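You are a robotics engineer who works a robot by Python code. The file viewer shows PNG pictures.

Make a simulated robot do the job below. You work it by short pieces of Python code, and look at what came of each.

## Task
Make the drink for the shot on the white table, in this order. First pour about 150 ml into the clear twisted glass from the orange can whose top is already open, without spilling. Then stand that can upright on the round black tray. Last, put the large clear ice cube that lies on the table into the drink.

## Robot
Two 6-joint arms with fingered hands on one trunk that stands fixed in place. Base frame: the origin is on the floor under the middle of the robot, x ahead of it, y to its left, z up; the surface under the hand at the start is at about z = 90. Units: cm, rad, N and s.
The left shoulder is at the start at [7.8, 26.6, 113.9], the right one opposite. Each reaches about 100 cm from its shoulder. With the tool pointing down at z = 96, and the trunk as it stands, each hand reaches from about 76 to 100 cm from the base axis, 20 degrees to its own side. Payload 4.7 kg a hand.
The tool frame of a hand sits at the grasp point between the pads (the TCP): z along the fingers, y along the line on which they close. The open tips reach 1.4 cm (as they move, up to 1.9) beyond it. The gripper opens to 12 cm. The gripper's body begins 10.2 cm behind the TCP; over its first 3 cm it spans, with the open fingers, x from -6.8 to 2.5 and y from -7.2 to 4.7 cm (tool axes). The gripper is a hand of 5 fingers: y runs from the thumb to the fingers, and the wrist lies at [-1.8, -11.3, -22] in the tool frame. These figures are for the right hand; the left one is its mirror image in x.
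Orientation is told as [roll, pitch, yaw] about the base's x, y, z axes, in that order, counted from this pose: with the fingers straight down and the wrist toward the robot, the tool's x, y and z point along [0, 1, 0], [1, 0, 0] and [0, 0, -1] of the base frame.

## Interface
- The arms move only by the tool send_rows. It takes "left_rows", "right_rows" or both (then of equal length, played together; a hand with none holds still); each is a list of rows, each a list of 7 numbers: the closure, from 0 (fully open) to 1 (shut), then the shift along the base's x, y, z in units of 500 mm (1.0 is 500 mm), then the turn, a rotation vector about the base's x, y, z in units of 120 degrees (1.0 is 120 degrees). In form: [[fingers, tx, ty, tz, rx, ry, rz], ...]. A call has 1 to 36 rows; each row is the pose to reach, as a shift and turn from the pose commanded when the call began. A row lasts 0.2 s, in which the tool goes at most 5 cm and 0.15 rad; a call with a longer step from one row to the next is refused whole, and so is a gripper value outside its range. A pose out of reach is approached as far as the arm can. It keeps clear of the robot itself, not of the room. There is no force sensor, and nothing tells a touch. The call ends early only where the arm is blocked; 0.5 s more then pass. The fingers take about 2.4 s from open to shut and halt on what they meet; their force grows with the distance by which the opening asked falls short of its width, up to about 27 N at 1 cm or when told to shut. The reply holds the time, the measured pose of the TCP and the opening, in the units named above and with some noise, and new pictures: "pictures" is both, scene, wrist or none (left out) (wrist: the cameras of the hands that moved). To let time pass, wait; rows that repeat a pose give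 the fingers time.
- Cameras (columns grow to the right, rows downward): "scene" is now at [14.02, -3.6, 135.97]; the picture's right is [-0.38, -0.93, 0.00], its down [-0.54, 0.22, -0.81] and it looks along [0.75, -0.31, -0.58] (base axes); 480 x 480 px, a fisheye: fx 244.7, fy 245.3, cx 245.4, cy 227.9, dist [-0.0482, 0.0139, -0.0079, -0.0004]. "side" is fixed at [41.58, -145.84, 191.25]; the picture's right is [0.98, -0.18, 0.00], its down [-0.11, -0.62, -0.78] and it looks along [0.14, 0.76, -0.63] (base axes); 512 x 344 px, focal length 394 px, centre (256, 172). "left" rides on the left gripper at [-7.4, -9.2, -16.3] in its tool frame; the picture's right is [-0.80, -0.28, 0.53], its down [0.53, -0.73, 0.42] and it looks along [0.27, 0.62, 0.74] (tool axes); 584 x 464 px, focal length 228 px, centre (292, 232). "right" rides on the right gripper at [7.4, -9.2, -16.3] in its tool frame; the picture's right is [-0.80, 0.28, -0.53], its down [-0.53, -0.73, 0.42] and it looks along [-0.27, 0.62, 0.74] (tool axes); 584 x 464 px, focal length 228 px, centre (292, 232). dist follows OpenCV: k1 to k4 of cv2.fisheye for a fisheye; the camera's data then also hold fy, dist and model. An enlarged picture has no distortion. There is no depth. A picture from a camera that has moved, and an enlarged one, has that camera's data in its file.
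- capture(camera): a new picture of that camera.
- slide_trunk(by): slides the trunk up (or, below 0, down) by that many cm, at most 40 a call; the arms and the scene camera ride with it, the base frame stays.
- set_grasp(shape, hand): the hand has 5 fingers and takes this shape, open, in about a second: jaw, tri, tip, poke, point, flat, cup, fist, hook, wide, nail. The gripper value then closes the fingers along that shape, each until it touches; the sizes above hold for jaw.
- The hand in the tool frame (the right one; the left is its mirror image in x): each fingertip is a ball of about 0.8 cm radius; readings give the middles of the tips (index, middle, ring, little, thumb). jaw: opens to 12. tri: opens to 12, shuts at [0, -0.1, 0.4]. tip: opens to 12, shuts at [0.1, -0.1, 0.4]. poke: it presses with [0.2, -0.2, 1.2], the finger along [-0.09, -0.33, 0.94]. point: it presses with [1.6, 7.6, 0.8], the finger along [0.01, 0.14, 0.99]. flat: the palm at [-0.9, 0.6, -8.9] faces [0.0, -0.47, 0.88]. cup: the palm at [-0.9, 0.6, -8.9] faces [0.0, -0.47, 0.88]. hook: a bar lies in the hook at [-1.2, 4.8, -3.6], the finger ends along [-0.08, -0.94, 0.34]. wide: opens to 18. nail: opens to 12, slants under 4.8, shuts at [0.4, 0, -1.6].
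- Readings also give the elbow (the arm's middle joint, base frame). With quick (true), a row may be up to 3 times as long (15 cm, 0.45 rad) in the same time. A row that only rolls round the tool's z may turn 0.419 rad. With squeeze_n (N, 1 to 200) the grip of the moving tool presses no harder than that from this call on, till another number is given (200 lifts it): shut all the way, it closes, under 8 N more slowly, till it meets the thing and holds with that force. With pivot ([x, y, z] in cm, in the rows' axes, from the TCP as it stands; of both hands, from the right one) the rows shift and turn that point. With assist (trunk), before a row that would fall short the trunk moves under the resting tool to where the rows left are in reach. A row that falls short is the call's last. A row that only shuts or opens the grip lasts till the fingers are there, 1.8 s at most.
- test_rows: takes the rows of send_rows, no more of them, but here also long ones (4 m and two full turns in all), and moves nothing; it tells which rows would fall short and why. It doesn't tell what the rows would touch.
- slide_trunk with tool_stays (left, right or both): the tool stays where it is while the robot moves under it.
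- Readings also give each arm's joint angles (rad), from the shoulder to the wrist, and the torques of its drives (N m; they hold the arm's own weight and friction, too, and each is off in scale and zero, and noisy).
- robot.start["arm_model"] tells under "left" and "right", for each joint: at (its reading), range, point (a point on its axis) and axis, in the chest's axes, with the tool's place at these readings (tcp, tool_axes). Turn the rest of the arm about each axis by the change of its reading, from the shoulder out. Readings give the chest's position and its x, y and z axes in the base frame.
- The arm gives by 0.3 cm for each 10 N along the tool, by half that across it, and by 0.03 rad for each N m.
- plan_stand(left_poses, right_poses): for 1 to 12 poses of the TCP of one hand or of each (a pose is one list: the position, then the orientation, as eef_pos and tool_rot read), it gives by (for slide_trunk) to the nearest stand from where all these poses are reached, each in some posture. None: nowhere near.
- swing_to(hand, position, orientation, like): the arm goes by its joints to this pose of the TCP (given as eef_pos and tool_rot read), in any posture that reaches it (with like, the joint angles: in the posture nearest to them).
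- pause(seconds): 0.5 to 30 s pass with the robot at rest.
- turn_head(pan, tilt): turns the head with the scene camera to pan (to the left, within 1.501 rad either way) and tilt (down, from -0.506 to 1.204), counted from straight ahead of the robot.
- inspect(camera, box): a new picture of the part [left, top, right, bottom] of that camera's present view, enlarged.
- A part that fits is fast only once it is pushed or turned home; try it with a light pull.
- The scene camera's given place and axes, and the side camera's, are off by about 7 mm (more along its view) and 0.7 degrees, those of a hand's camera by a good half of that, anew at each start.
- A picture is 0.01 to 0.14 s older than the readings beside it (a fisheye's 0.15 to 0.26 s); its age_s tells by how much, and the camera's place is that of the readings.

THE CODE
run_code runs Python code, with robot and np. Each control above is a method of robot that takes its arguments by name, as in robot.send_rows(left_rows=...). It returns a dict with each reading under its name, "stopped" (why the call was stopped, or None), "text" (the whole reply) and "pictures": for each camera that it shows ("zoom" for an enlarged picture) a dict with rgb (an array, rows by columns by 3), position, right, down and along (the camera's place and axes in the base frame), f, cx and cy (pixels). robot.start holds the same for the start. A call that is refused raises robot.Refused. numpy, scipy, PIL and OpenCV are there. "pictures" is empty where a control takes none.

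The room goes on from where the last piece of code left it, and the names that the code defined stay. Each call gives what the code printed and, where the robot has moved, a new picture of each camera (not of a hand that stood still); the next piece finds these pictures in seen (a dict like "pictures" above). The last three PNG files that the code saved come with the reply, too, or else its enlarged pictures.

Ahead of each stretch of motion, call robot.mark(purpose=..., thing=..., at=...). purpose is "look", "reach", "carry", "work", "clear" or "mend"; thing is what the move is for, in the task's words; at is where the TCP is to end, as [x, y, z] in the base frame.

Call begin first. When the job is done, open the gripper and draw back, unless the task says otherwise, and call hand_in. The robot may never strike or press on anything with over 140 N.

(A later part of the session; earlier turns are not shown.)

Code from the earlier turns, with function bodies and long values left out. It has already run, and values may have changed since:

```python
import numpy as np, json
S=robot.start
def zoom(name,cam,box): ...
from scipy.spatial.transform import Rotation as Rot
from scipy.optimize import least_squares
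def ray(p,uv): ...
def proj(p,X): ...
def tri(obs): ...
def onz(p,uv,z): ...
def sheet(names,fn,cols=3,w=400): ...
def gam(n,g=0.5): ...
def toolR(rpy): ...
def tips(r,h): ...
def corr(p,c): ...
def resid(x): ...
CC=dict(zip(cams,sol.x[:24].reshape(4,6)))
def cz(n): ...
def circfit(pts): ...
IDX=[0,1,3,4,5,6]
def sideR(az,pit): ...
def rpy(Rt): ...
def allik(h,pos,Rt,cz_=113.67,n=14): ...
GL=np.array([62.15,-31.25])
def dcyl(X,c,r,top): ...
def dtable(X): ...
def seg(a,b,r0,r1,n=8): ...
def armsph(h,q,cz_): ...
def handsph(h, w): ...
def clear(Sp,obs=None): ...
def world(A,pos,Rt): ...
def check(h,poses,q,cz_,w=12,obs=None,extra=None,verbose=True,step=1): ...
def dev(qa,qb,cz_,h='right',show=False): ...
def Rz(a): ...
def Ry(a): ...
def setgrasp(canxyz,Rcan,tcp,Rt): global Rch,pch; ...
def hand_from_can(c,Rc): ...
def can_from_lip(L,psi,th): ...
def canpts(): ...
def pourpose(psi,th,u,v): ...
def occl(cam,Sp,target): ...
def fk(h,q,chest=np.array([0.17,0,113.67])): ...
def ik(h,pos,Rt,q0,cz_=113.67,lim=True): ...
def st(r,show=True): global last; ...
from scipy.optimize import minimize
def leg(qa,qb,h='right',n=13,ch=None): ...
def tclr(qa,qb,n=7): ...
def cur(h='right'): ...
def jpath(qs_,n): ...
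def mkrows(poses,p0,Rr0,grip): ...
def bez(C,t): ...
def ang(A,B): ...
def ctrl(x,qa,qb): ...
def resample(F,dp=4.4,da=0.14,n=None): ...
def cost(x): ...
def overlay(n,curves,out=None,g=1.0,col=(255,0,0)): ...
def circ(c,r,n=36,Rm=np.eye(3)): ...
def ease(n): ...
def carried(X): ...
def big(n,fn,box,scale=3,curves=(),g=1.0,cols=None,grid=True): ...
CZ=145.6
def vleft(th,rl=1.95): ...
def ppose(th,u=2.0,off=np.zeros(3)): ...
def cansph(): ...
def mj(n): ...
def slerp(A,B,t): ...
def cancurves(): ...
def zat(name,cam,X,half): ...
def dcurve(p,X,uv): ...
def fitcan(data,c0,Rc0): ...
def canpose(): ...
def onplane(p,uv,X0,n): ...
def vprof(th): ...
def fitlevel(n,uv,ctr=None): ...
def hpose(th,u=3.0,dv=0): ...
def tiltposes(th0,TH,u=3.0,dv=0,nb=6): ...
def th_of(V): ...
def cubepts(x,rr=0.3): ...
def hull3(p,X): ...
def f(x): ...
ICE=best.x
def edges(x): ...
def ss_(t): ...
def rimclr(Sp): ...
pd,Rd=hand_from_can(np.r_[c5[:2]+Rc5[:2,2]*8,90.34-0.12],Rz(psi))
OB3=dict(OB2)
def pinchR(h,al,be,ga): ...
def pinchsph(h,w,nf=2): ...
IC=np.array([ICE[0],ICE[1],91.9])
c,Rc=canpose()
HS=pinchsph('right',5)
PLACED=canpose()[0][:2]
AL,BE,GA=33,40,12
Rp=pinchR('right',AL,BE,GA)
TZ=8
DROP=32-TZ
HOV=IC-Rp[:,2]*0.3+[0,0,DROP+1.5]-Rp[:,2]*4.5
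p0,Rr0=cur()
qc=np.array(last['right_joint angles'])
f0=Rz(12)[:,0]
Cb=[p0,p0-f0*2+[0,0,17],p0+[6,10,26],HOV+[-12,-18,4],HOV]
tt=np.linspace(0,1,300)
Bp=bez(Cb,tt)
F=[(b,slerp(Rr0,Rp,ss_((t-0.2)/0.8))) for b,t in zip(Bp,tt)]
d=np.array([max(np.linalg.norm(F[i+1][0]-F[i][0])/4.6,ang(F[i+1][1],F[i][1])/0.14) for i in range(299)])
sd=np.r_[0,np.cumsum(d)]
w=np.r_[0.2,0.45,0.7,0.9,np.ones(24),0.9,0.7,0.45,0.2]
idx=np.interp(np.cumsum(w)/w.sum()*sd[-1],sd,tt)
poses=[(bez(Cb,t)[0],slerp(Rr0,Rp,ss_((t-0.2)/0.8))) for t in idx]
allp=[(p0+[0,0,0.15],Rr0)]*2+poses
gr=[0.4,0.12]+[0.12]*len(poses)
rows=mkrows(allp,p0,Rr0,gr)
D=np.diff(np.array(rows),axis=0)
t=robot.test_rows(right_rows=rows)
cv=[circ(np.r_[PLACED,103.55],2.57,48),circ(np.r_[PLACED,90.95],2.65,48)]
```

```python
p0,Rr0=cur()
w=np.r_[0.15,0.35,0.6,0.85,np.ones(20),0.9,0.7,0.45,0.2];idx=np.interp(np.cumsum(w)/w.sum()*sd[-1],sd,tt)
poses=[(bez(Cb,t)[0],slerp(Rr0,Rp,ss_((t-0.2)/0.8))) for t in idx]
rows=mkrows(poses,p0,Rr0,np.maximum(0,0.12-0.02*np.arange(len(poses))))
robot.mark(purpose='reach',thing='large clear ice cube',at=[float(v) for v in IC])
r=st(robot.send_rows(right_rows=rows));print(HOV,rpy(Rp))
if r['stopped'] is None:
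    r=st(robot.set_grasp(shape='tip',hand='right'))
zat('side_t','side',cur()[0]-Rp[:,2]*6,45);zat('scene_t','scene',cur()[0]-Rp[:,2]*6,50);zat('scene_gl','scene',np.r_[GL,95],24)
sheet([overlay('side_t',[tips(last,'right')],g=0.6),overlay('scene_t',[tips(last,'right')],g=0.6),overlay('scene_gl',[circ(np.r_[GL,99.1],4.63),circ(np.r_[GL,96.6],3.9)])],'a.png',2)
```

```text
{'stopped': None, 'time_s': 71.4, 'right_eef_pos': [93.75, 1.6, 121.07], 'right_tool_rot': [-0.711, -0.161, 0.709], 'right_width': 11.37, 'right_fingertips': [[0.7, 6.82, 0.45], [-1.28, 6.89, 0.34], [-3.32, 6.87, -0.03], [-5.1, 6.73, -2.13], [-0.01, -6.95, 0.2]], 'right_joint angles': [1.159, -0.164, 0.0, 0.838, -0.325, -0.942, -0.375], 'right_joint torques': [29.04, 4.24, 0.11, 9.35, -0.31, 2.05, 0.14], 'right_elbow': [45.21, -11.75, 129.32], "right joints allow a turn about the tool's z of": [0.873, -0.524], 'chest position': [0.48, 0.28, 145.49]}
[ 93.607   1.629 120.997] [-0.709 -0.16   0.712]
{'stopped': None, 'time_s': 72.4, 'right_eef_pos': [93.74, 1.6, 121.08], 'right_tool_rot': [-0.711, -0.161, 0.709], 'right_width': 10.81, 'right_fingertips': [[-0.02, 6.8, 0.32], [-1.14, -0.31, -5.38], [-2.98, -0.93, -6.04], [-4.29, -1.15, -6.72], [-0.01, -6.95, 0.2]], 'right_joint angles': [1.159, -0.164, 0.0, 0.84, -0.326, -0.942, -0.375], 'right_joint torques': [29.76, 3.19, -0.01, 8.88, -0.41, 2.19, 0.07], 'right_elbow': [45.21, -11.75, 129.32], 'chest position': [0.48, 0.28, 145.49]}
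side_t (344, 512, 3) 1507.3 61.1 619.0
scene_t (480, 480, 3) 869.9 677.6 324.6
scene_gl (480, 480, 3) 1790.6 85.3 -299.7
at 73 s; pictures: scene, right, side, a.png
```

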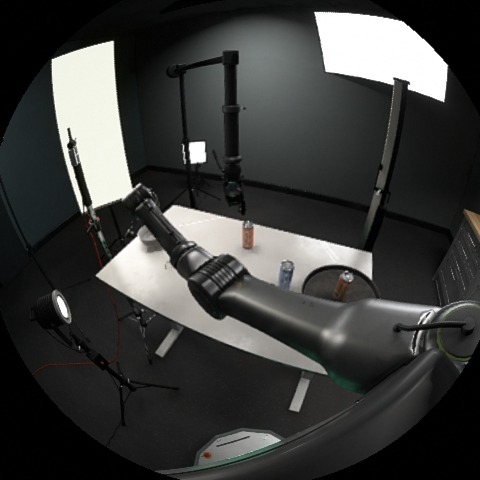

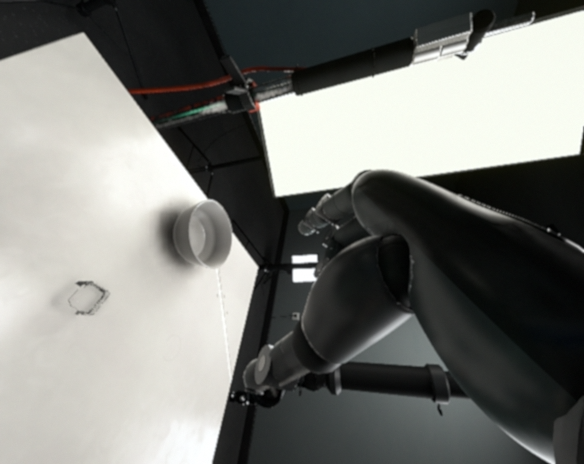

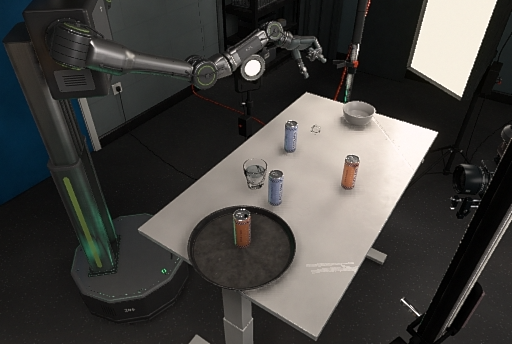

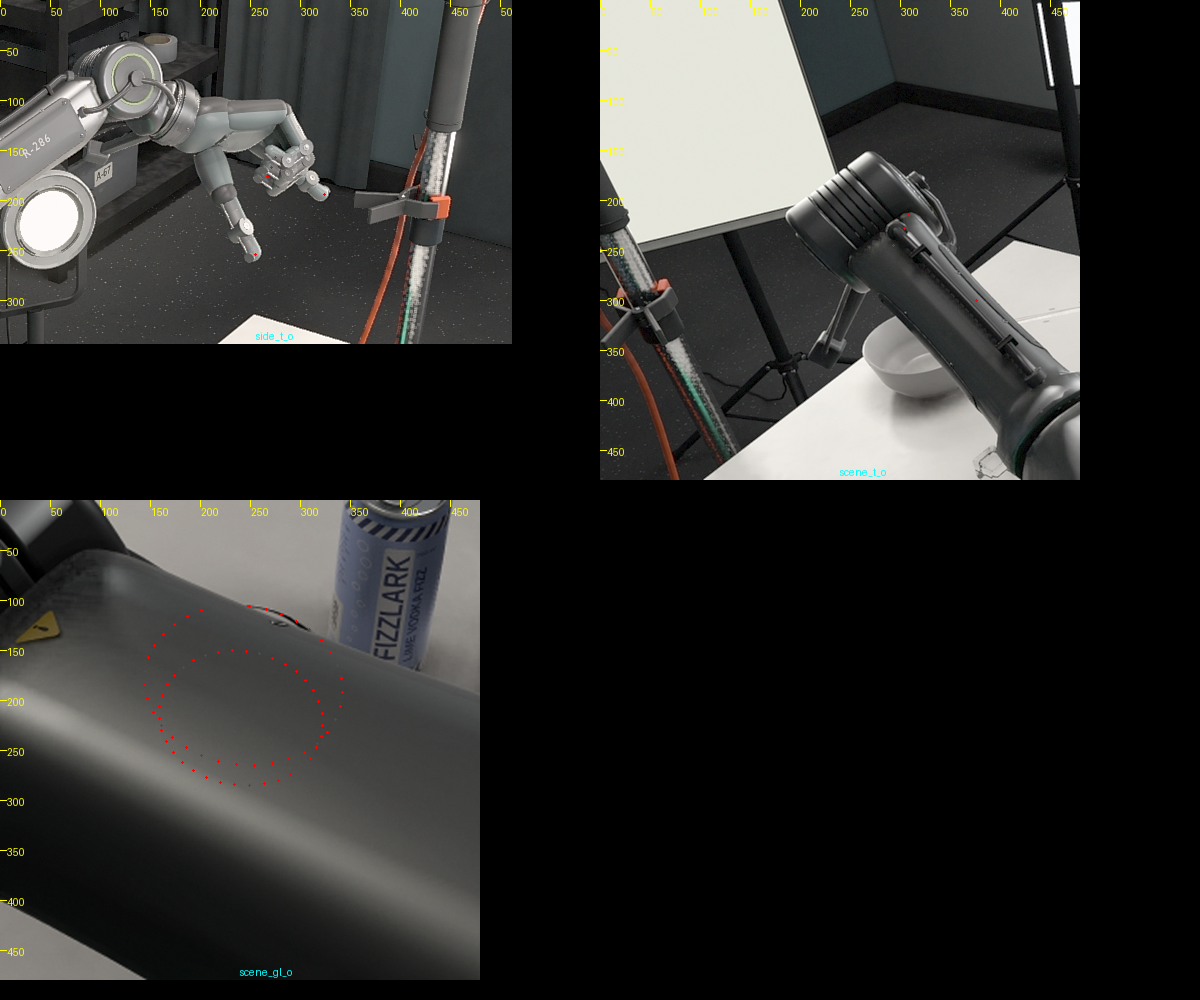

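```python
zoom('side_gl4','side',[228,154,284,192]);zoom('side_area','side',[196,140,316,220]);zat('right_i1','right',IC,30)
p0,Rr0=cur();qc=np.array(last['right_joint angles'])
print(clear(np.vstack([armsph('right',qc,CZ-DROP),world(handsph('right',12),p0-[0,0,DROP],Rr0)]),OB3))
robot.mark(purpose='reach',thing='large clear ice cube',at=[float(v) for v in IC])
r=st(robot.slide_trunk(by=-DROP));CZ=r['chest position'][2]
zat('right_i2','right',IC,50);zat('side_i2','side',IC+[0,0,3],25)
big('side_gl4','a.png',(110,20,390,340),3,[circ(np.r_[62.1,-31.15,99.1],4.63,60),circ(np.r_[62.1,-31.15,96.55],3.9,60)],g=0.8)
sheet([overlay('right_i1',[edges(ICE)]),overlay('right_i2',[edges(ICE)]),overlay('side_i2',[edges(ICE),tips(last,'right')]),'side_area'],'b.png',2)
```

```text
side_gl4 (344, 512, 3) 3571.1 256.0 162.9
side_area (344, 512, 3) 1683.1 256.0 137.9
right_i1 (464, 584, 3) 1748.7 1874.9 -252.1
{'B1': 7.6, 'B2': 26.1, 'closed': 33.1, 'glass': 13.3, 'tray': 26.5, 'bowl': 9.9, 'placed': 37.4, 'table': 4.7}
{'stopped': None, 'time_s': 79.0, 'right_eef_pos': [93.73, 1.7, 97.04], 'right_tool_rot': [-0.711, -0.161, 0.709], 'right_width': 10.82, 'right_fingertips': [[-0.02, 6.8, 0.32], [-1.08, -0.41, -5.61], [-3.03, -0.92, -6.63], [-4.34, -0.94, -7.38], [-0.01, -6.95, 0.2]], 'right_joint angles': [1.161, -0.164, 0.0, 0.831, -0.326, -0.935, -0.372], 'right_joint torques': [28.86, 3.77, -0.1, 9.24, -0.41, 2.05, 0.06], 'right_elbow': [45.51, -11.65, 105.45], 'chest position': [0.47, 0.34, 121.74]}
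right_i2 (464, 584, 3) 1054.8 486.7 -55.4
side_i2 (344, 512, 3) 2714.0 -156.8 509.1
at 79 s; pictures: scene, right, left, side, a.png, b.png
```

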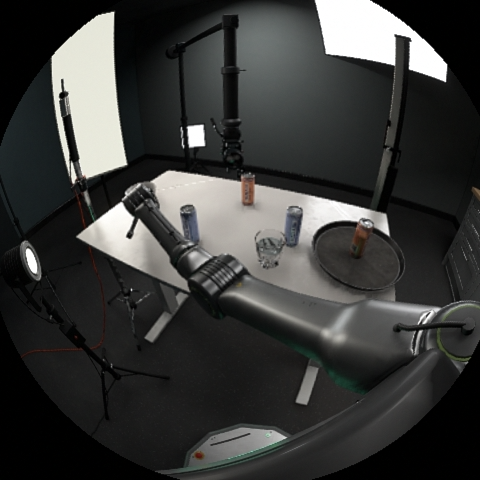

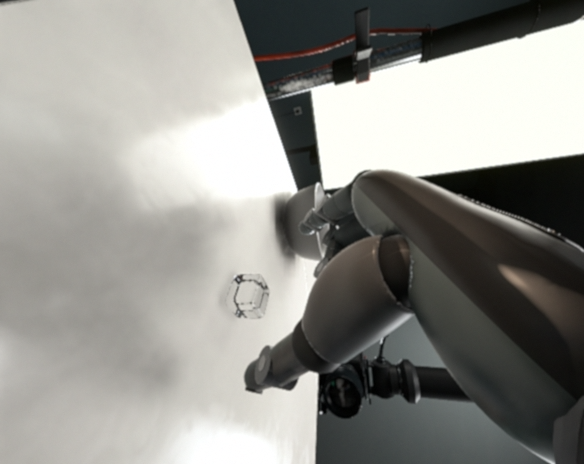

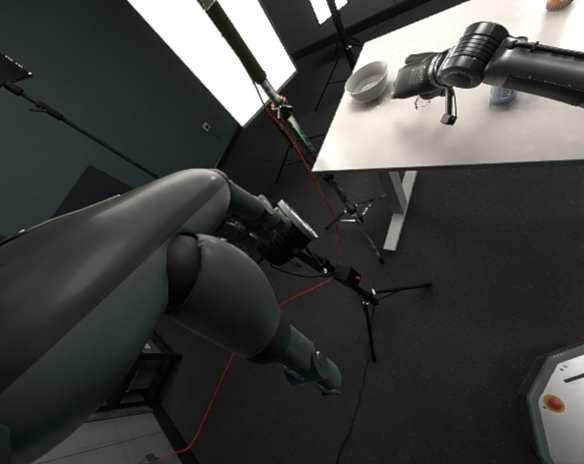

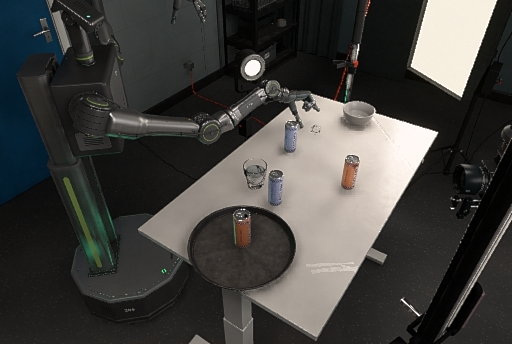

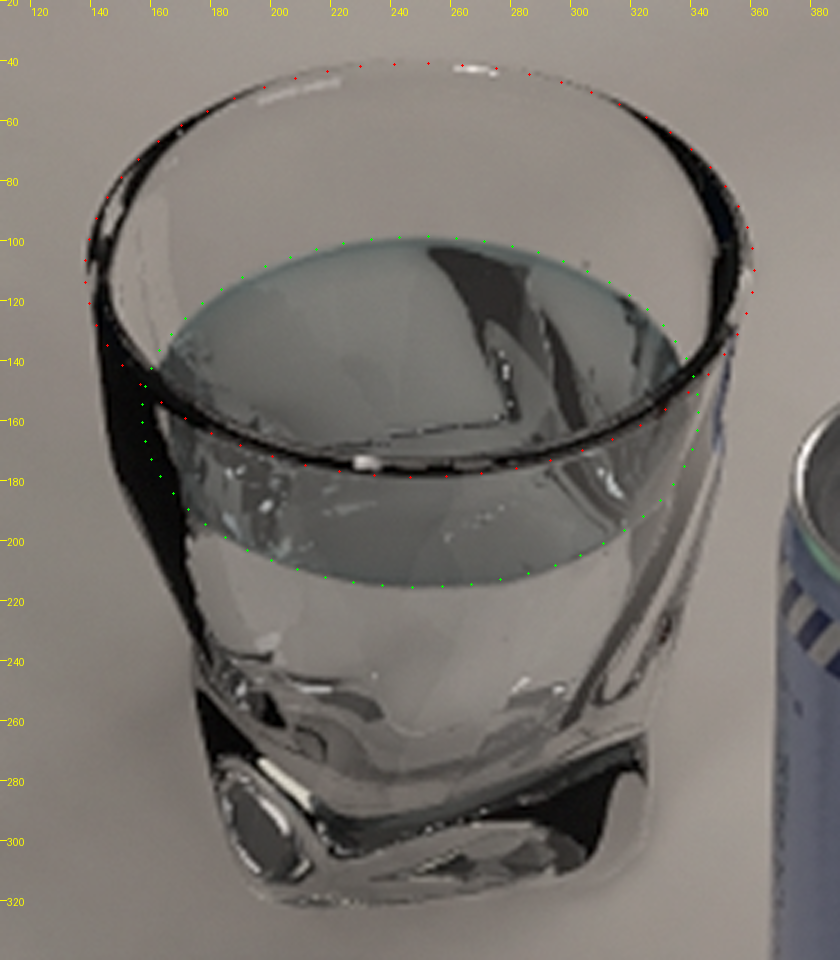

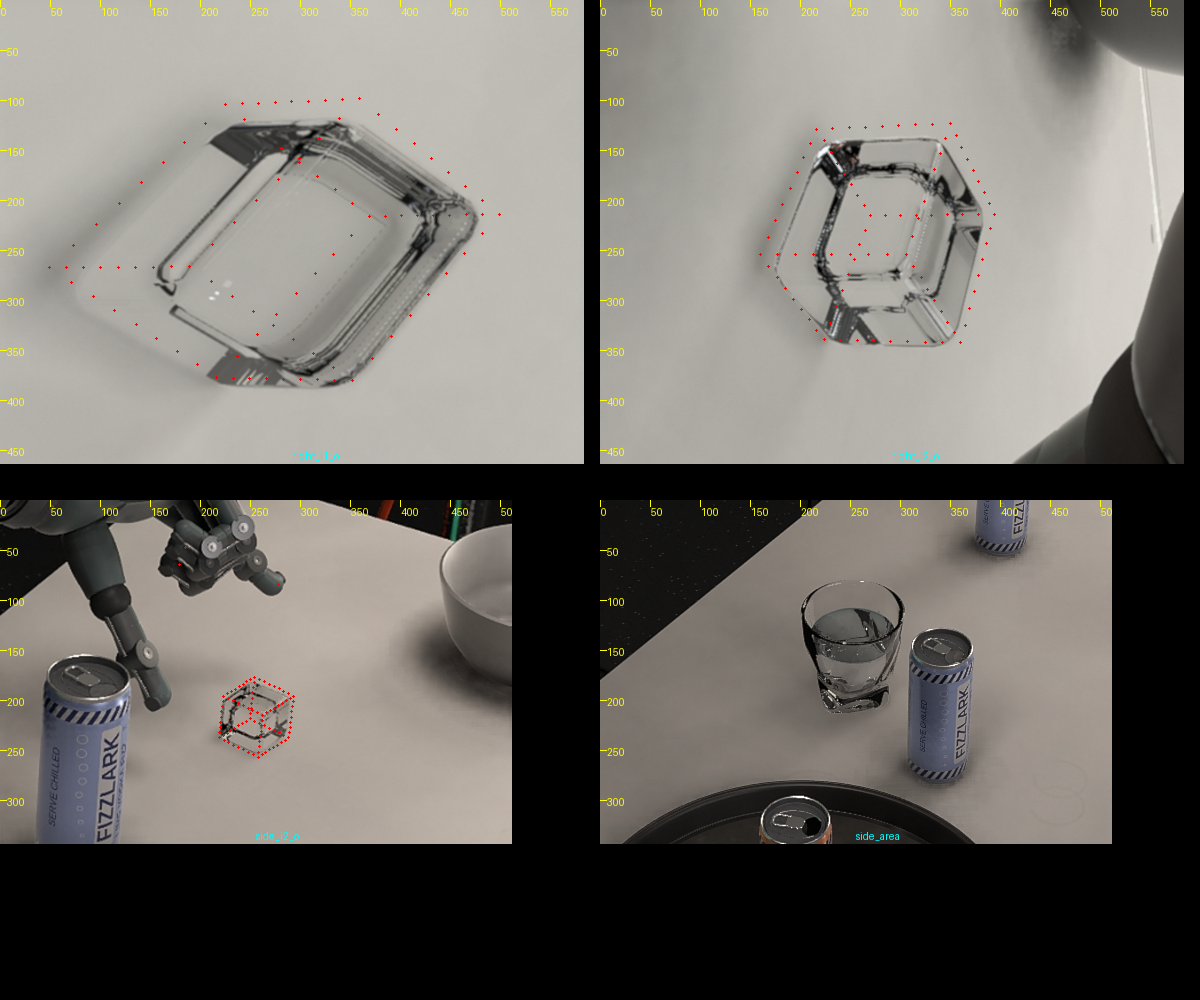

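```python
icedata=[('right_i2',[(285,138),(363,175),(370,280),(285,345),(200,305),(195,210)]),('right_i1',[(285,121),(410,160),(410,303),(265,388),(145,335)]),('side_ice',[(265,120),(293,168),(267,215),(210,215),(181,170),(208,123)])]
s=least_squares(f,ICE,diff_step=1e-4);ICE2=s.x;print(ICE2,np.abs(s.fun).max())
Rp=pinchR('right',np.clip(ICE2[2],31,36),BE,GA)
IC=np.array([ICE2[0],ICE2[1],91.85])
PG=IC-Rp@np.array([0.05,-0.08,0.3])
print('tips at grasp',PG+Rp@[0,-3.4,0.4],PG+Rp@[0,3.3,0.45],'closed',PG+Rp@[0,-2.4,0.4],PG+Rp@[0,2.3,0.45])
p0,Rr0=cur();qc=np.array(last['right_joint angles'])
tt=ease(9);poses=[(p0+(PG-p0)*t,slerp(Rr0,Rp,t)) for t in tt]
check('right',poses[::4],qc,CZ,w=5.5,obs=OB3)
rows=mkrows(poses,p0,Rr0,np.minimum(0.54,0.085*np.arange(1,10)))
t=robot.test_rows(right_rows=rows);print(t['text'])
if 'short' not in t['text']:
    r=st(robot.send_rows(right_rows=rows));print(PG,tips(last,'right')[[0,4]])
    zat('right_i3','right',IC,70);zat('side_i3','side',IC+[0,0,1.5],20);zat('left_i3','left',IC+[0,0,1.5],25)
    sheet([overlay('right_i3',[edges(ICE2)[::4],tips(last,'right')]),overlay('side_i3',[tips(last,'right')],g=0.7),overlay('left_i3',[tips(last,'right')],g=0.7)],'b.png',2)
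```

```text
[96.005 -0.513 29.049  3.275] 0.1345716445483481
tips at grasp [93.52  -2.642 91.278] [98.702  1.48  92.308] closed [94.29  -2.023 91.438] [97.932  0.861 92.149]
0 [93.8  1.6 96.9] [ 1.18 -0.16  0.    0.77 -0.33 -0.9  -0.35] 0.0 {'B1': 8.5, 'B2': 26.2, 'closed': 34.4, 'glass': 13.6, 'tray': 27.0, 'bowl': 11.9, 'placed': 37.6, 'table': 4.6}
1 [95.   0.5 94.2] [ 1.2  -0.14  0.    0.64 -0.36 -0.8  -0.29] 0.0 {'B1': 6.8, 'B2': 25.6, 'closed': 33.2, 'glass': 13.4, 'tray': 27.0, 'bowl': 10.7, 'placed': 37.2, 'table': 1.9}
2 [95.9 -0.4 92.1] [ 1.24 -0.13  0.    0.5  -0.39 -0.71 -0.22] 0.0 {'B1': 5.6, 'B2': 25.5, 'closed': 32.3, 'glass': 13.6, 'tray': 27.6, 'bowl': 9.9, 'placed': 37.2, 'table': -0.1}
min {'B1': 5.6, 'B2': 25.5, 'closed': 32.3, 'glass': 13.4, 'tray': 27.0, 'bowl': 9.9, 'placed': 37.2, 'table': -0.1} max dq [0.036 0.016 0.    0.139 0.032 0.097 0.07 ]
every row is in reach
right fingertips at the last pose, as now bent (base frame): [[101.2, 3.7, 93.0], [93.1, 1.1, 97.0], [93.0, -0.1, 98.9], [93.1, -0.7, 100.2], [90.6, -4.7, 90.9]]
{'stopped': None, 'time_s': 83.6, 'right_eef_pos': [95.85, -0.58, 92.23], 'right_tool_rot': [-0.708, -0.157, 0.684], 'right_width': 5.52, 'right_fingertips': [[-0.02, 3.57, 0.49], [-1.08, -0.41, -5.61], [-3.01, -0.8, -6.61], [-4.23, -0.92, -7.39], [-0.04, -3.76, 0.31]], 'right_joint angles': [1.196, -0.133, 0.0, 0.6, -0.367, -0.759, -0.271], 'right_joint torques': [30.38, 5.41, 0.12, 8.83, -0.35, 2.03, 0.11], 'right_elbow': [46.42, -12.46, 107.21], "right joints allow a turn about the tool's z of": [0.524, -0.349], 'chest position': [0.49, 0.33, 121.74]}
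[95.936 -0.367 92.12 ] [[98.837  1.425 92.433]
 [93.144 -3.086 91.435]]
right_i3 (464, 584, 3) 754.2 308.6 72.9
side_i3 (344, 512, 3) 3366.2 -256.0 564.5
left_i3 (464, 584, 3) 2109.5 -908.4 1474.2
at 84 s; pictures: scene, right, side, b.png
```

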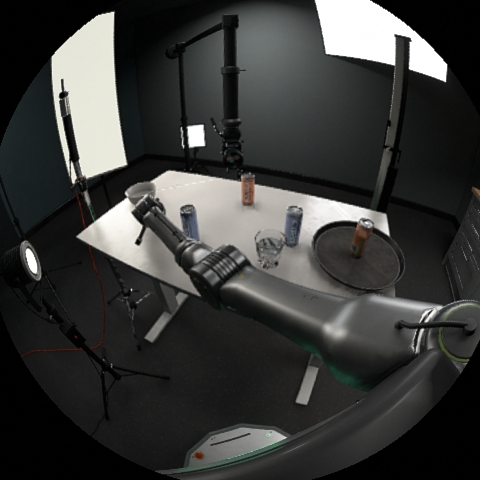

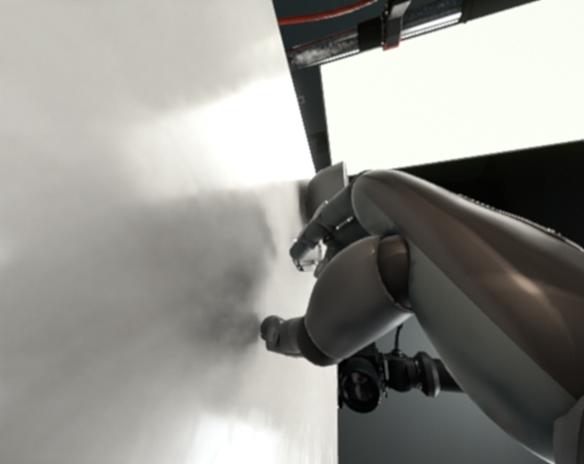

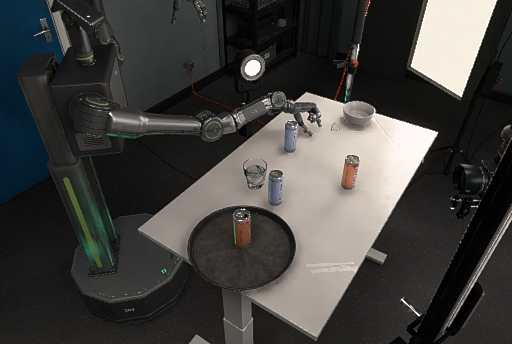

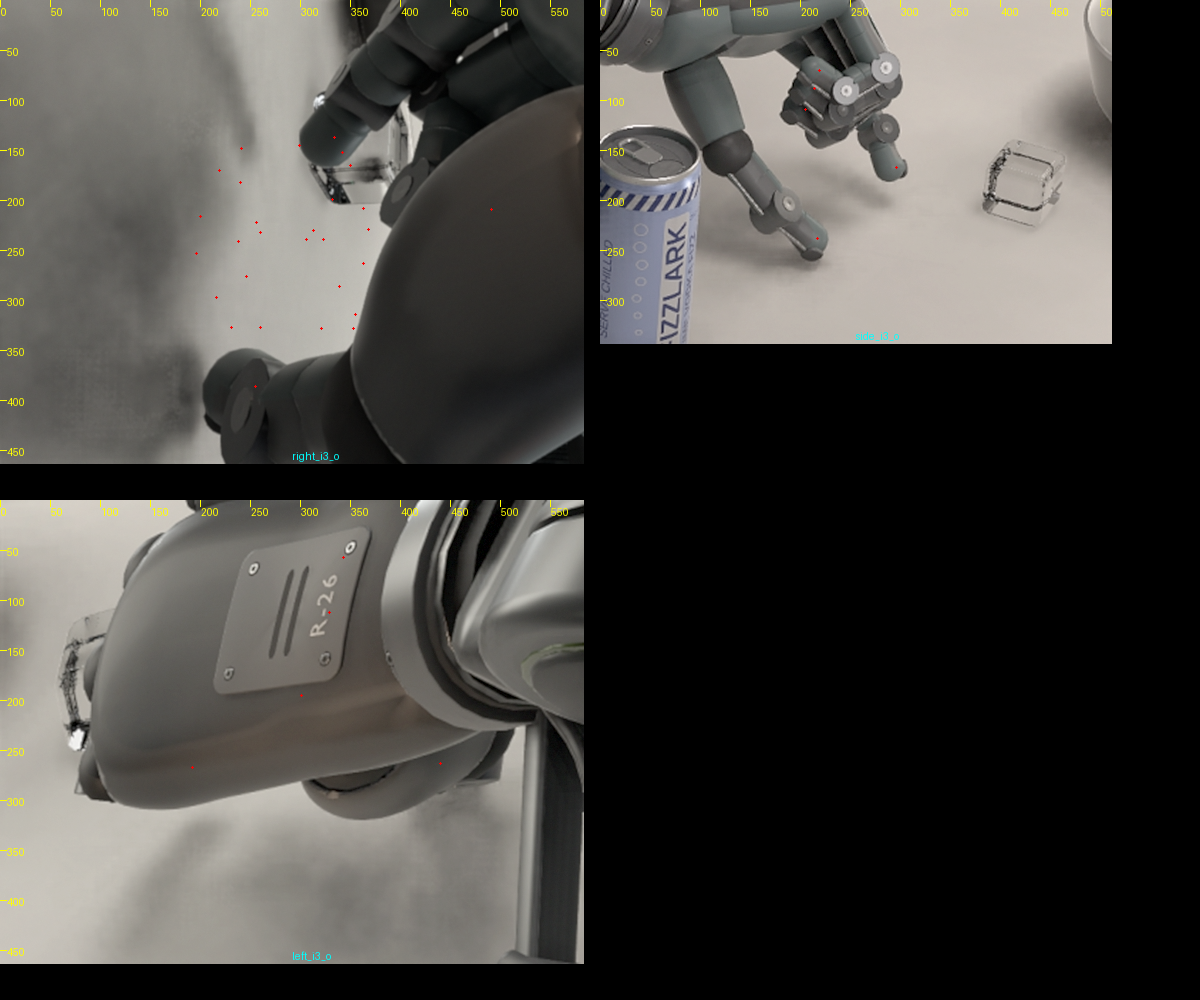

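```python
print(last['text'])
zoom('side_j','side',[315,112,363,144]);zoom('right_j','right',[280,235,340,285]);zoom('left_j','left',[385,55,445,105]);zoom('scene_j','scene',[125,180,185,240])
print(onz(cz('side_i3'),(424,184),91.64))
sheet(['side_j',gam('right_j',0.7),'left_j','scene_j'],'b.png',2)
```

```text
time_s: 83.6
left_eef_pos: [44.68, 40.77, 130.44]
left_tool_rot: [0.0, 0.001, 0.0]
left_width: 11.97
left_shape: jaw
left_fingertips: [[-0.68, 6.73, 0.34], [1.26, 6.84, 0.53], [3.28, 6.91, -0.04], [5.04, 6.74, -2.19], [0.01, -6.87, 0.27]]
left_joint angles: [0.384, 2.391, 0.0, 2.145, 2.107, -0.935, 0.621]
left_joint torques: [8.61, 15.1, -0.45, -7.64, -0.93, 0.87, -0.19]
left_elbow: [2.97, 55.64, 152.53]
right_eef_pos: [95.85, -0.58, 92.23]
right_tool_rot: [-0.708, -0.157, 0.684]
right_width: 5.52
right_shape: tip
right_fingertips: [[-0.02, 3.57, 0.49], [-1.08, -0.41, -5.61], [-3.01, -0.8, -6.61], [-4.23, -0.92, -7.39], [-0.04, -3.76, 0.31]]
right_joint angles: [1.196, -0.133, 0.0, 0.6, -0.367, -0.759, -0.271]
right_joint torques: [30.38, 5.41, 0.12, 8.83, -0.35, 2.03, 0.11]
right_elbow: [46.42, -12.46, 107.21]
right joints allow a turn about the tool's z of: [0.524, -0.349]
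trunk travel left (down, up): [-69.4, 24.6]
chest position: [0.49, 0.33, 121.74]
chest axes: [[1.0, 0.0, -0.0039], [0.0, 1.0, -0.002], [0.0039, 0.002, 1.0]]
head pan, tilt: [-0.386, 0.616]
side_j (344, 512, 3) 4207.8 -629.3 641.3
right_j (464, 584, 3) 2111.8 125.0 -27.8
left_j (464, 584, 3) 2111.8 -849.4 1642.6
scene_j (480, 480, 3) 1603.6 885.5 371.9
[105.575  -0.329  91.64 ]
at 84 s; pictures: b.png
```

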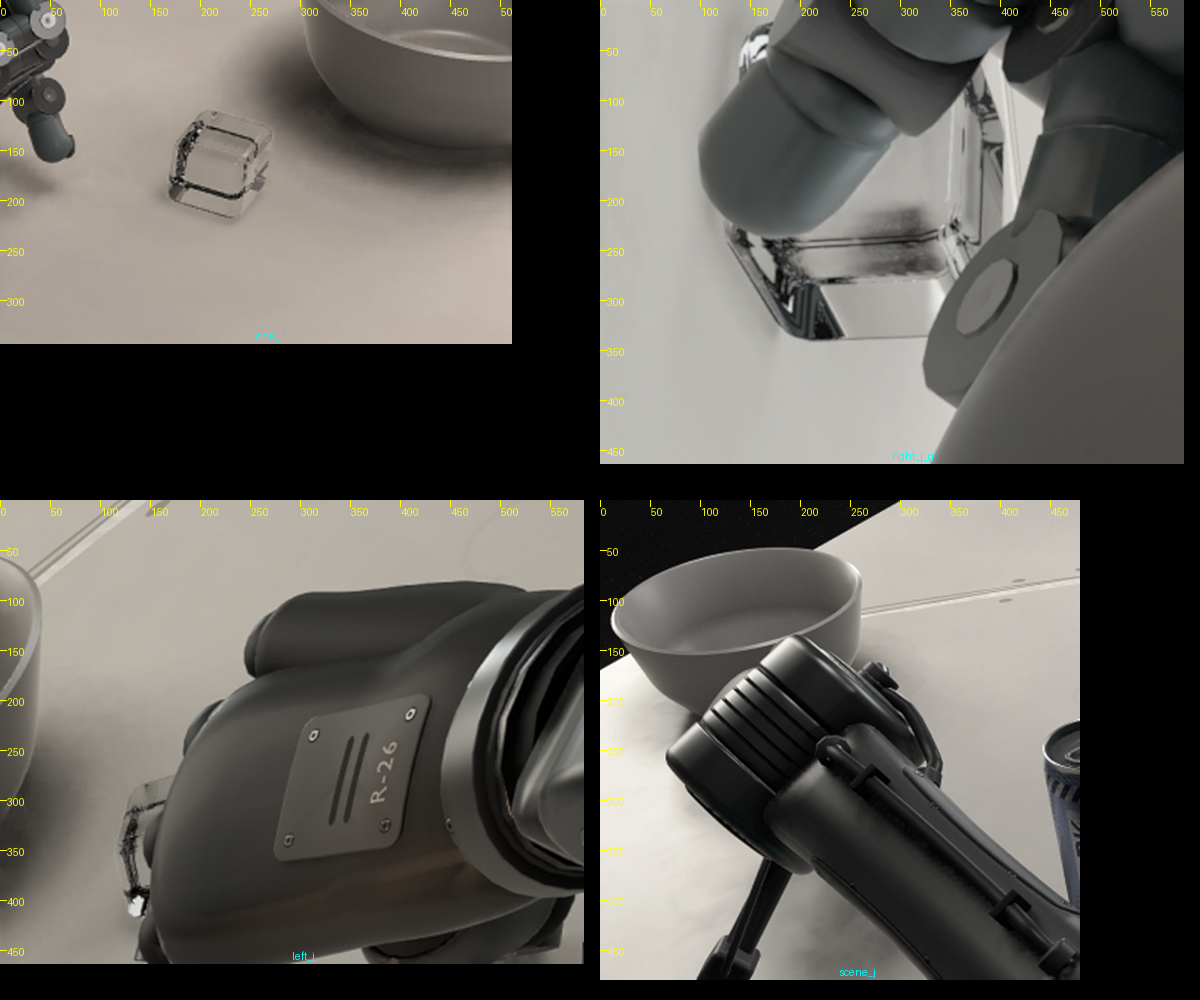

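```python
p0,Rr0=cur()
for u in [(387,297),(324,360),(345,270),(420,210),(520,20)]:
    for xx in (-0.3,):
        X=onplane(cz('right_j'),u,p0+Rr0@[xx,0,0],Rr0[:,0]);print(u,(X-p0)@Rr0,X)
E=(cubepts(ICE2)-p0)@Rr0;i=E[:,2].argmin();print('cube nearest to palm, tool frame',E[i]);m=E[:,2]<-1.3;print(E[m].min(0),E[m].max(0))
icedata=[('side_j',[(235,113),(271,150),(254,202),(205,212),(170,172),(185,127)]),('side_i3',[(438,142),(465,175),(450,213),(408,221),(384,190),(397,153)]),('right_j',[(155,287),(270,338)]),('left_j',[(121,340),(145,277)])]
best=min([least_squares(f,[105.6,-0.3,a,3.25],diff_step=1e-4) for a in (-30,-10,10,40,60)],key=lambda s:s.cost);ICE3=best.x;print(ICE3,best.fun.round(2))
print(Rr0)
# true reach check
CAx=np.array(last['chest axes']).T
for h in ('right','left'):
    q=np.array(last[h+'_joint angles']);print(h,fk(h,q,np.array(last['chest position']))[0],last[h+'_eef_pos'])
    for czz in (100,105,110,115):
        def g(x):
            q=np.array([x[0],x[1],0,x[2],0,0,0]);w=fk(h,q,np.array([.49,0.33 if h=='right' else 0,czz]))[2][5];return np.linalg.norm(w-[ICE3[0],ICE3[1],91.7])
        s=minimize(g,[1.4,-0.1,0.1],bounds=[(-1,2.9),(-0.4,2.5),(0.035,2.5)]);print(czz,s.x,round(s.fun,2))
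```

```text
(387, 297) [-0.3    0.451 -3.388] [94.612  0.959 95.035]
(324, 360) [-0.3    0.089 -2.668] [94.697  0.424 94.439]
(345, 270) [-0.3    1.021 -2.618] [95.435  0.984 94.547]
(420, 210) [-0.3    1.263 -3.56 ] [95.147  1.54  95.291]
(520, 20) [-0.3    2.937 -4.386] [96.012  2.938 96.173]
cube nearest to palm, tool frame [ 0.595 -0.775 -1.947]
[ 0.389 -1.082 -1.947] [ 0.797  1.933 -1.302]
[105.612  -0.29  -42.914   3.433] [ 0.02  0.08  0.03  0.07 -0.01 -0.   -0.01  0.01  0.06  0.01  0.02  0.06  0.01 -0.01  0.01 -0.17]
[[-0.401  0.766  0.503]
 [ 0.653  0.624 -0.429]
 [-0.642  0.156 -0.75 ]]
right [95.748 -0.315 92.625] [95.85, -0.58, 92.23]
100 [1.471 0.022 0.171] 24.38
105 [1.422 0.008 0.171] 25.02
110 [ 1.374 -0.004  0.171] 25.9
115 [ 1.326 -0.016  0.171] 27.01
left [ 44.394  40.825 130.817] [44.68, 40.77, 130.44]
100 [1.474 0.014 0.171] 24.62
105 [1.425 0.    0.171] 25.26
110 [ 1.377 -0.013  0.171] 26.14
115 [ 1.329 -0.024  0.171] 27.24
at 84 s; pictures: none, as the robot has not moved
```

```python
def flatsph(h):
    L=[]
    for x,yt,zt in[(1.3,12.3,-2.5),(-1.2,12.7,-2.3),(-3.6,12.2,-2.6),(-6.0,10.3,-3.5)]:
        L+=[seg([x,yt,zt],[x*0.9,3.6,-8.0],0.9,1.2,7),seg([x*0.85-0.2,3.2,-8.2],[x*0.5-0.9,-4,-14.5],1.6,2.4,5)]
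    L+=[seg([5.0,2.5,-6.5],[1,-4,-11.5],1.0,2.3,5),np.array([[7.4,-9.2,-16.3,2.2]])]
    A=np.vstack(L)
    if h=='left':A[:,0]*=-1
    return A
def flatR(az,sl,roll=0):
    # finger direction az, sloping down by sl, palm down
    Ft=np.array([0,0.88,0.47]);Ft/=np.linalg.norm(Ft);Nt=np.array([0,-Ft[2],Ft[1]]);Bt=np.stack([Ft,np.cross(Nt,Ft),Nt],1)
    W=Rz(az)@Ry(sl)@Rot.from_euler('x',roll,degrees=True).as_matrix()@np.diag([1,-1,-1.]);return W@Bt.T
CU=np.array([ICE3[0],ICE3[1]])
for h in ('right','left'):
  sg=1 if h=='right' else -1;HS=flatsph(h)
  for az in ((-5,0,5,10) if h=='right' else (-15,-8)):
    for sl in (8,14,20):
      s=''
      for czz in (106,112,118):
        Rt=flatR(az,sl);d=Rz(az)[:,0];best=None
        for dd in np.arange(7,0,-0.5):
            pos=np.r_[CU,93.2]+d*dd-Rt@[-1.2*sg,12.7,-2.3];wr=pos+Rt@[-1.8*sg,-11.3,-22]
            if np.linalg.norm(wr-[8.7,-26.4*sg,czz])>77: continue
            q,e=ik(h,pos,Rt,[1.4,0,0,0.4,0,-0.7,0],czz,lim=False)
            if e<0.05 and q[3]>0.25:
                c=clear(np.vstack([armsph(h,q,czz),world(HS,pos,Rt)]),OB3)
                q2_,_=ik(h,pos+[-9,1.5,0],Rt,q,czz,lim=False);c2_=clear(armsph(h,q2_,czz),OB3)
                best=(float(dd),c['B1'],c2_['table']);break
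        s+=f' cz{czz}:{best}'
      print(h,az,sl,s)
```

```text
right -5 8  cz106:(3.0, 4.9, -2.1) cz112:(2.0, 5.3, -0.1) cz118:(1.0, 5.5, 2.6)
right -5 14  cz106:(2.0, 5.2, -2.7) cz112:(1.5, 5.4, -0.3) cz118:(0.5, 5.4, 2.7)
right -5 20  cz106:None cz112:None cz118:None
right 0 8  cz106:(3.5, 2.6, -3.3) cz112:(3.0, 2.8, -1.6) cz118:(2.0, 3.3, 1.1)
right 0 14  cz106:(2.5, 3.0, -4.0) cz112:(2.0, 3.3, -1.6) cz118:(1.5, 3.4, 1.5)
right 0 20  cz106:(1.0, 4.1, -3.4) cz112:(1.0, 4.1, -0.7) cz118:(0.5, 4.0, 2.3)
right 5 8  cz106:(4.5, 0.3, -4.9) cz112:(3.5, 0.6, -3.0) cz118:(2.5, 0.9, -0.1)
right 5 14  cz106:(3.0, 1.0, -5.4) cz112:(3.0, 1.2, -2.5) cz118:(2.0, 1.5, 0.5)
right 5 20  cz106:(1.5, 2.5, -4.0) cz112:(1.5, 2.5, -1.4) cz118:(1.0, 2.3, 1.5)
right 10 8  cz106:(4.5, -1.8, -6.1) cz112:(4.0, -1.6, -4.3) cz118:(3.0, -1.4, -1.2)
right 10 14  cz106:(3.5, -0.7, -5.8) cz112:(3.0, -0.6, -3.4) cz118:(2.5, -0.2, -0.1)
right 10 20  cz106:(2.0, 1.3, -3.9) cz112:(2.0, 1.3, -1.5) cz118:(1.0, 0.8, 0.8)
left -15 8  cz106:(4.5, 3.5, 4.9) cz112:(4.0, 3.6, 4.9) cz118:(3.0, 3.7, 4.9)
left -15 14  cz106:(3.5, 3.5, 7.3) cz112:(3.0, 3.6, 7.3) cz118:(2.0, 3.7, 7.3)
left -15 20  cz106:(2.0, 3.6, 9.5) cz112:(2.0, 3.6, 9.5) cz118:(1.0, 3.8, 9.5)
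left -8 8  cz106:(4.5, 1.2, 4.9) cz112:(3.5, 0.9, 4.9) cz118:(2.5, 0.9, 4.9)
left -8 14  cz106:(3.5, 1.1, 6.9) cz112:(3.0, 1.0, 7.3) cz118:(2.0, 0.9, 7.3)
left -8 20  cz106:(1.5, 1.0, 8.7) cz112:(1.5, 1.0, 9.5) cz118:(1.0, 0.9, 9.5)
at 84 s; pictures: none, as the robot has not moved
```

```python
HSl=pinchsph('left',4)
for czz in (105,115,125,135,145):
    s=''
    for al in (-20,-50,-80):
        for be,ga in ((0,0),(20,10),(40,12)):
            Rt=pinchR('left',al,be,ga);pos=np.r_[GL,99]
            q,e=ik('left',pos,Rt,[1.0,-0.3,0,1.2,0,-1.0,0],czz,lim=False)
            c=clear(armsph('left',q,czz),OB3)
            s+=f' |a{al}b{be} J2 {q[1]:.2f} c{min(c.values())}'+('*' if e>0.05 else '')
    print(czz,s)
print(np.array(last['left_joint angles']))
for az in (-15,-22,-28):
    Rt=flatR(az,12);pos=np.r_[CU,93.2]+Rz(az)[:,0]*3.8-Rt@[1.2,12.7,-2.3]
    for czz in (100,104):
        for q in allik('left',pos,Rt,czz,n=8): print(az,czz,q.round(2),clear(np.vstack([armsph('left',q,czz),world(flatsph('left'),pos,Rt)]),OB3))
```

```text
105  |a-20b0 J2 -0.52 c11.1 |a-20b20 J2 -0.66 c9.6 |a-20b40 J2 -0.72 c9.2 |a-50b0 J2 -0.44 c11.0 |a-50b20 J2 -0.63 c8.2 |a-50b40 J2 -0.80 c7.8 |a-80b0 J2 -0.34 c11.4 |a-80b20 J2 -0.48 c8.0 |a-80b40 J2 -0.66 c7.3
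115  |a-20b0 J2 -0.63 c11.4 |a-20b20 J2 -0.78 c10.6 |a-20b40 J2 -0.83 c9.8 |a-50b0 J2 -0.54 c11.4 |a-50b20 J2 -0.76 c10.6 |a-50b40 J2 -0.96 c9.8 |a-80b0 J2 -0.42 c11.4 |a-80b20 J2 -0.59 c10.6 |a-80b40 J2 -0.79 c9.8
125  |a-20b0 J2 -0.71 c11.4 |a-20b20 J2 -0.86 c10.6 |a-20b40 J2 -0.87 c9.8 |a-50b0 J2 -0.61 c11.4 |a-50b20 J2 -0.84 c10.6 |a-50b40 J2 -1.03 c9.8 |a-80b0 J2 -0.48 c11.4 |a-80b20 J2 -0.65 c10.6 |a-80b40 J2 -0.86 c9.8
135  |a-20b0 J2 -0.73 c11.4 |a-20b20 J2 -0.85 c10.6 |a-20b40 J2 -0.83 c9.8 |a-50b0 J2 -0.63 c11.4 |a-50b20 J2 -0.84 c10.6 |a-50b40 J2 -0.97 c9.8 |a-80b0 J2 -0.50 c11.4 |a-80b20 J2 -0.66 c10.6 |a-80b40 J2 -0.83 c9.8
145  |a-20b0 J2 -0.69 c11.4 |a-20b20 J2 -0.77 c10.6 |a-20b40 J2 -0.79 c10.4* |a-50b0 J2 -0.60 c11.4 |a-50b20 J2 -0.76 c10.6 |a-50b40 J2 -0.84 c9.8 |a-80b0 J2 -0.48 c11.4 |a-80b20 J2 -0.62 c10.6 |a-80b40 J2 -0.73 c9.8
[ 0.384  2.391  0.     2.145  2.107 -0.935  0.621]
-15 100 [ 1.53  0.06  0.    0.36  0.23 -0.89  0.07] {'B1': 3.5, 'B2': 37.2, 'closed': 30.7, 'glass': 28.2, 'tray': 47.1, 'bowl': 1.2, 'placed': 59.7, 'table': 2.3}
-15 104 [ 1.47  0.05  0.    0.38  0.21 -0.85  0.07] {'B1': 3.5, 'B2': 37.2, 'closed': 30.7, 'glass': 28.2, 'tray': 47.1, 'bowl': 1.2, 'placed': 59.7, 'table': 2.3}
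-22 100 [ 1.58  0.1   0.    0.22  0.44 -0.82 -0.17] {'B1': 6.2, 'B2': 39.8, 'closed': 31.8, 'glass': 30.3, 'tray': 49.4, 'bowl': 1.3, 'placed': 62.1, 'table': 2.3}
-22 104 [ 1.52  0.09  0.    0.26 -2.72  0.79  2.97] {'B1': 6.2, 'B2': 39.8, 'closed': 31.8, 'glass': 30.3, 'tray': 49.4, 'bowl': 1.3, 'placed': 62.1, 'table': 2.3}
-22 104 [ 1.51  0.09  0.    0.27  0.42 -0.79 -0.17] {'B1': 6.2, 'B2': 39.8, 'closed': 31.8, 'glass': 30.3, 'tray': 49.4, 'bowl': 1.3, 'placed': 62.1, 'table': 2.3}
at 84 s; pictures: none, as the robot has not moved
```

```python
SC={k:corr(S['pictures'][k],CC[k]) for k in S['pictures']}
print('lamp',tri([(SC['scene'],(21,243)),(SC['side'],(252,67)),(SC['left'],(281,204))]))
print('pole clamp',tri([(SC['scene'],(76,168)),(SC['side'],(351,65)),(SC['left'],(268,93))]))
print('bowl r',circfit([onz(cz('side_i2'),u,96.7) for u in[(440,63),(452,42),(490,27),(455,88),(500,103)]]))
CH=np.array(last['chest position']);CZ=CH[2];CZR=106;DN=CZ-CZR
RAZ=-20
Rh=flatR(RAZ,12);ph=np.r_[CU,93.2+DN+6]+Rz(RAZ)[:,0]*2.5-Rh@[1.2,12.7,-2.3]
qLh,e=ik('left',ph,Rh,[1.5,0.08,0,0.4,0.35,-0.85,-0.1],CZ);print(qLh,e,ph)
qL0=np.array(last['left_joint angles'])
def cost(x):
    Q=bez(ctrl(x,qL0,qLh),np.linspace(0,1,17));F=[fk('left',q,CH) for q in Q];Pp=np.array([f[0] for f in F])
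    d=np.linalg.norm(np.diff(Pp,axis=0),axis=1);a=np.array([ang(F[i+1][1],F[i][1]) for i in range(16)])
    pen=(np.maximum(0,117-Pp[:,2])**2).sum()+(np.maximum(0,Q[:,5]+0.35)**2).sum()*100
    return np.sqrt(16*(d**2).sum())+18*np.sqrt(16*(a**2).sum())+5*np.sqrt(16*(np.diff(Q,axis=0)**2).sum())+3*pen
bn=[(-0.6,2.5),(0.0,2.45),(0.3,2.45),(-2.5,2.6),(-1.9,-0.2),(-2.9,2.9)]*2
s=minimize(cost,np.r_[(qL0*2/3+qLh/3)[IDX],(qL0/3+qLh*2/3)[IDX]],bounds=bn,method='L-BFGS-B',options={'maxiter':80});CL=ctrl(s.x,qL0,qLh)
FL=[fk('left',q,CH) for q in bez(CL,np.linspace(0,1,200))];T=resample(FL);print(len(T))
for q in bez(CL,T)[::2]:
    p,Rt,pts,_=fk('left',q,CH);print(q.round(2),p.round(0),pts[3].round(0),min(clear(np.vstack([armsph('left',q,CZ),world(flatsph('left'),p,Rt)]),OB3).values()))
p0,Rr0=cur();qc=np.array(last['right_joint angles'])
for W in ([88,-18,126],[86,-22,130],[84,-25,134]):
    q,e=ik('right',np.array(W,float),Rr0,qc,CZ);print(W,q.round(2),e,clear(np.vstack([armsph('right',q,CZR),world(handsph('right',5),np.array(W)-[0,0,DN],Rr0)]),OB3))
```

```text
lamp (array([ 74.66,  46.47, 102.94]), [0.43, 0.27, 0.2])
pole clamp (array([124.78,  35.47, 104.91]), [0.56, 0.06, 0.56])
bowl r (array([116.764,   7.022]), np.float64(5.504618904176363))
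[ 1.439  0.088  0.     0.563  0.312 -1.    -0.033] 7.611000618807586e-05 [ 96.684   1.682 109.207]
19
[ 0.5   2.07  0.    2.11  1.92 -1.13  0.64] [ 47.  44. 129.] [  7.  64. 143.] 53.2
[ 0.71  1.56  0.    2.03  1.6  -1.4   0.62] [ 54.  45. 126.] [ 20.  68. 127.] 48.4
[ 0.87  1.22  0.    1.94  1.35 -1.57  0.55] [ 62.  41. 125.] [ 31.  63. 119.] 44.5
[ 1.    0.95  0.    1.84  1.13 -1.65  0.45] [ 69.  35. 126.] [ 39.  56. 116.] 42.8
[ 1.12  0.74  0.    1.7   0.94 -1.67  0.34] [ 75.  29. 127.] [ 45.  48. 115.] 43.2
[ 1.22  0.56  0.    1.52  0.76 -1.61  0.22] [ 81.  23. 128.] [ 49.  40. 116.] 38.4
[ 1.31  0.41  0.    1.29  0.61 -1.5   0.11] [ 87.  17. 127.] [ 51.  33. 117.] 34.3
[ 1.37  0.28  0.    1.04  0.48 -1.34  0.03] [ 93.  11. 123.] [ 52.  27. 118.] 31.7
[ 1.41  0.18  0.    0.79  0.38 -1.17 -0.01] [ 96.   6. 117.] [ 52.  22. 119.] 25.1
[ 1.44  0.09  0.    0.56  0.31 -1.   -0.03] [ 97.   2. 109.] [ 51.  19. 119.] 17.4
[88, -18, 126] [ 1.33  0.23  0.    1.34  0.12 -1.6  -0.58] 1.6861457806091447e-05 {'B1': 8.6, 'B2': 12.3, 'closed': 18.7, 'glass': 0.4, 'tray': 11.4, 'bowl': 28.7, 'placed': 22.9, 'table': 3.0}
[86, -22, 130] [ 1.36  0.33  0.    1.39  0.21 -1.68 -0.58] 0.0002496062623277304 {'B1': 12.4, 'B2': 10.2, 'closed': 18.4, 'glass': 0.8, 'tray': 10.0, 'bowl': 34.1, 'placed': 19.4, 'table': 5.4}
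[84, -25, 134] [ 1.4   0.41  0.    1.42  0.29 -1.75 -0.58] 0.0017583599708621276 {'B1': 16.4, 'B2': 9.4, 'closed': 20.3, 'glass': 1.7, 'tray': 10.4, 'bowl': 39.1, 'placed': 16.9, 'table': 8.2}
at 84 s; pictures: none, as the robot has not moved
```

```python
qW=np.array([1.62,0.05,0,0.80,-0.1,-1.3,-0.42]);pW,RW,_,_=fk('right',qW,CH)
cw=clear(np.vstack([armsph('right',qW,CZR),world(handsph('right',5),pW-[0,0,DN],RW)]),OB3);print(pW,cw)
robot.mark(purpose='mend',thing='large clear ice cube (slid out of reach)',at=[float(v) for v in ph])
r=robot.set_grasp(shape='cup',hand='left');st(r,False);print(r['left_fingertips'],r['left_width']);CUP0=np.array(r['left_fingertips'])
n=24;w=np.r_[0.2,0.5,0.8,np.ones(n-7),0.85,0.6,0.4,0.15]
d=np.array([max(np.linalg.norm(FL[i+1][0]-FL[i][0])/4.4,ang(FL[i+1][1],FL[i][1])/0.14) for i in range(199)]);sd=np.r_[0,np.cumsum(d)]
T=np.interp(np.cumsum(w)/w.sum()*sd[-1],sd,np.linspace(0,1,200))
Lp=[fk('left',q,CH)[:2] for q in bez(CL,T)]
pl,Rl=fk('left',qL0,CH)[:2]
tr=np.r_[ease(18),np.ones(n-18)]
Rpz=[(bez([p0,p0+[-2,0,15],pW+[0,3,-15],pW],t)[0],slerp(Rr0,RW,t)) for t in tr]
qs=check('right',Rpz[::3],qc,CZ,w=5.5,obs=OB3,verbose=False)
lrows=mkrows(Lp,pl,Rl,np.clip((np.arange(n)-10)*0.05,0,0.3));rrows=mkrows(Rpz,p0,Rr0,0.54)
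t=robot.test_rows(left_rows=lrows,right_rows=rrows);print(t['text'])
```

```text
[ 93.787  -3.674 130.712] {'B1': 12.7, 'B2': 22.3, 'closed': 31.2, 'glass': 11.7, 'tray': 26.4, 'bowl': 21.9, 'placed': 34.9, 'table': 13.3}
[[-2.14, 11.23, -2.6], [1.11, 12.9, -2.64], [4.52, 11.92, -3.05], [7.35, 8.96, -4.3], [-6.65, 4.5, -3.91]] 5.85
min {'B1': 5.5, 'B2': 24.9, 'closed': 32.0, 'glass': 12.9, 'tray': 26.7, 'bowl': 10.1, 'placed': 36.6, 'table': 0.4} max dq [0.128 0.056 0.    0.169 0.061 0.168 0.07 ]
left hand would fall short: row 7, 8, 9, 10, 11, 12, 13, 14, 15, 16, 17, 18, 19, 20, 21, 22, 23, 24 (row 7: joint 4 at its end (1 is at the shoulder); short by 3.5 cm and 0.035 rad; another posture of the arm reaches the last pose; with assist the robot looks for a place from which the rows are in reach)
left fingertips at the last pose, as now bent (base frame): [[105.7, -3.6, 114.5], [108.4, -1.1, 115.0], [108.5, 2.5, 115.2], [106.5, 6.3, 115.5], [97.8, -5.4, 114.0]]
right fingertips at the last pose, as now bent (base frame): [[96.8, -1.6, 131.0], [90.8, -1.9, 135.3], [90.6, -2.9, 137.2], [90.5, -3.5, 138.6], [91.1, -5.8, 129.6]]
at 85 s; pictures: scene, left, side
```

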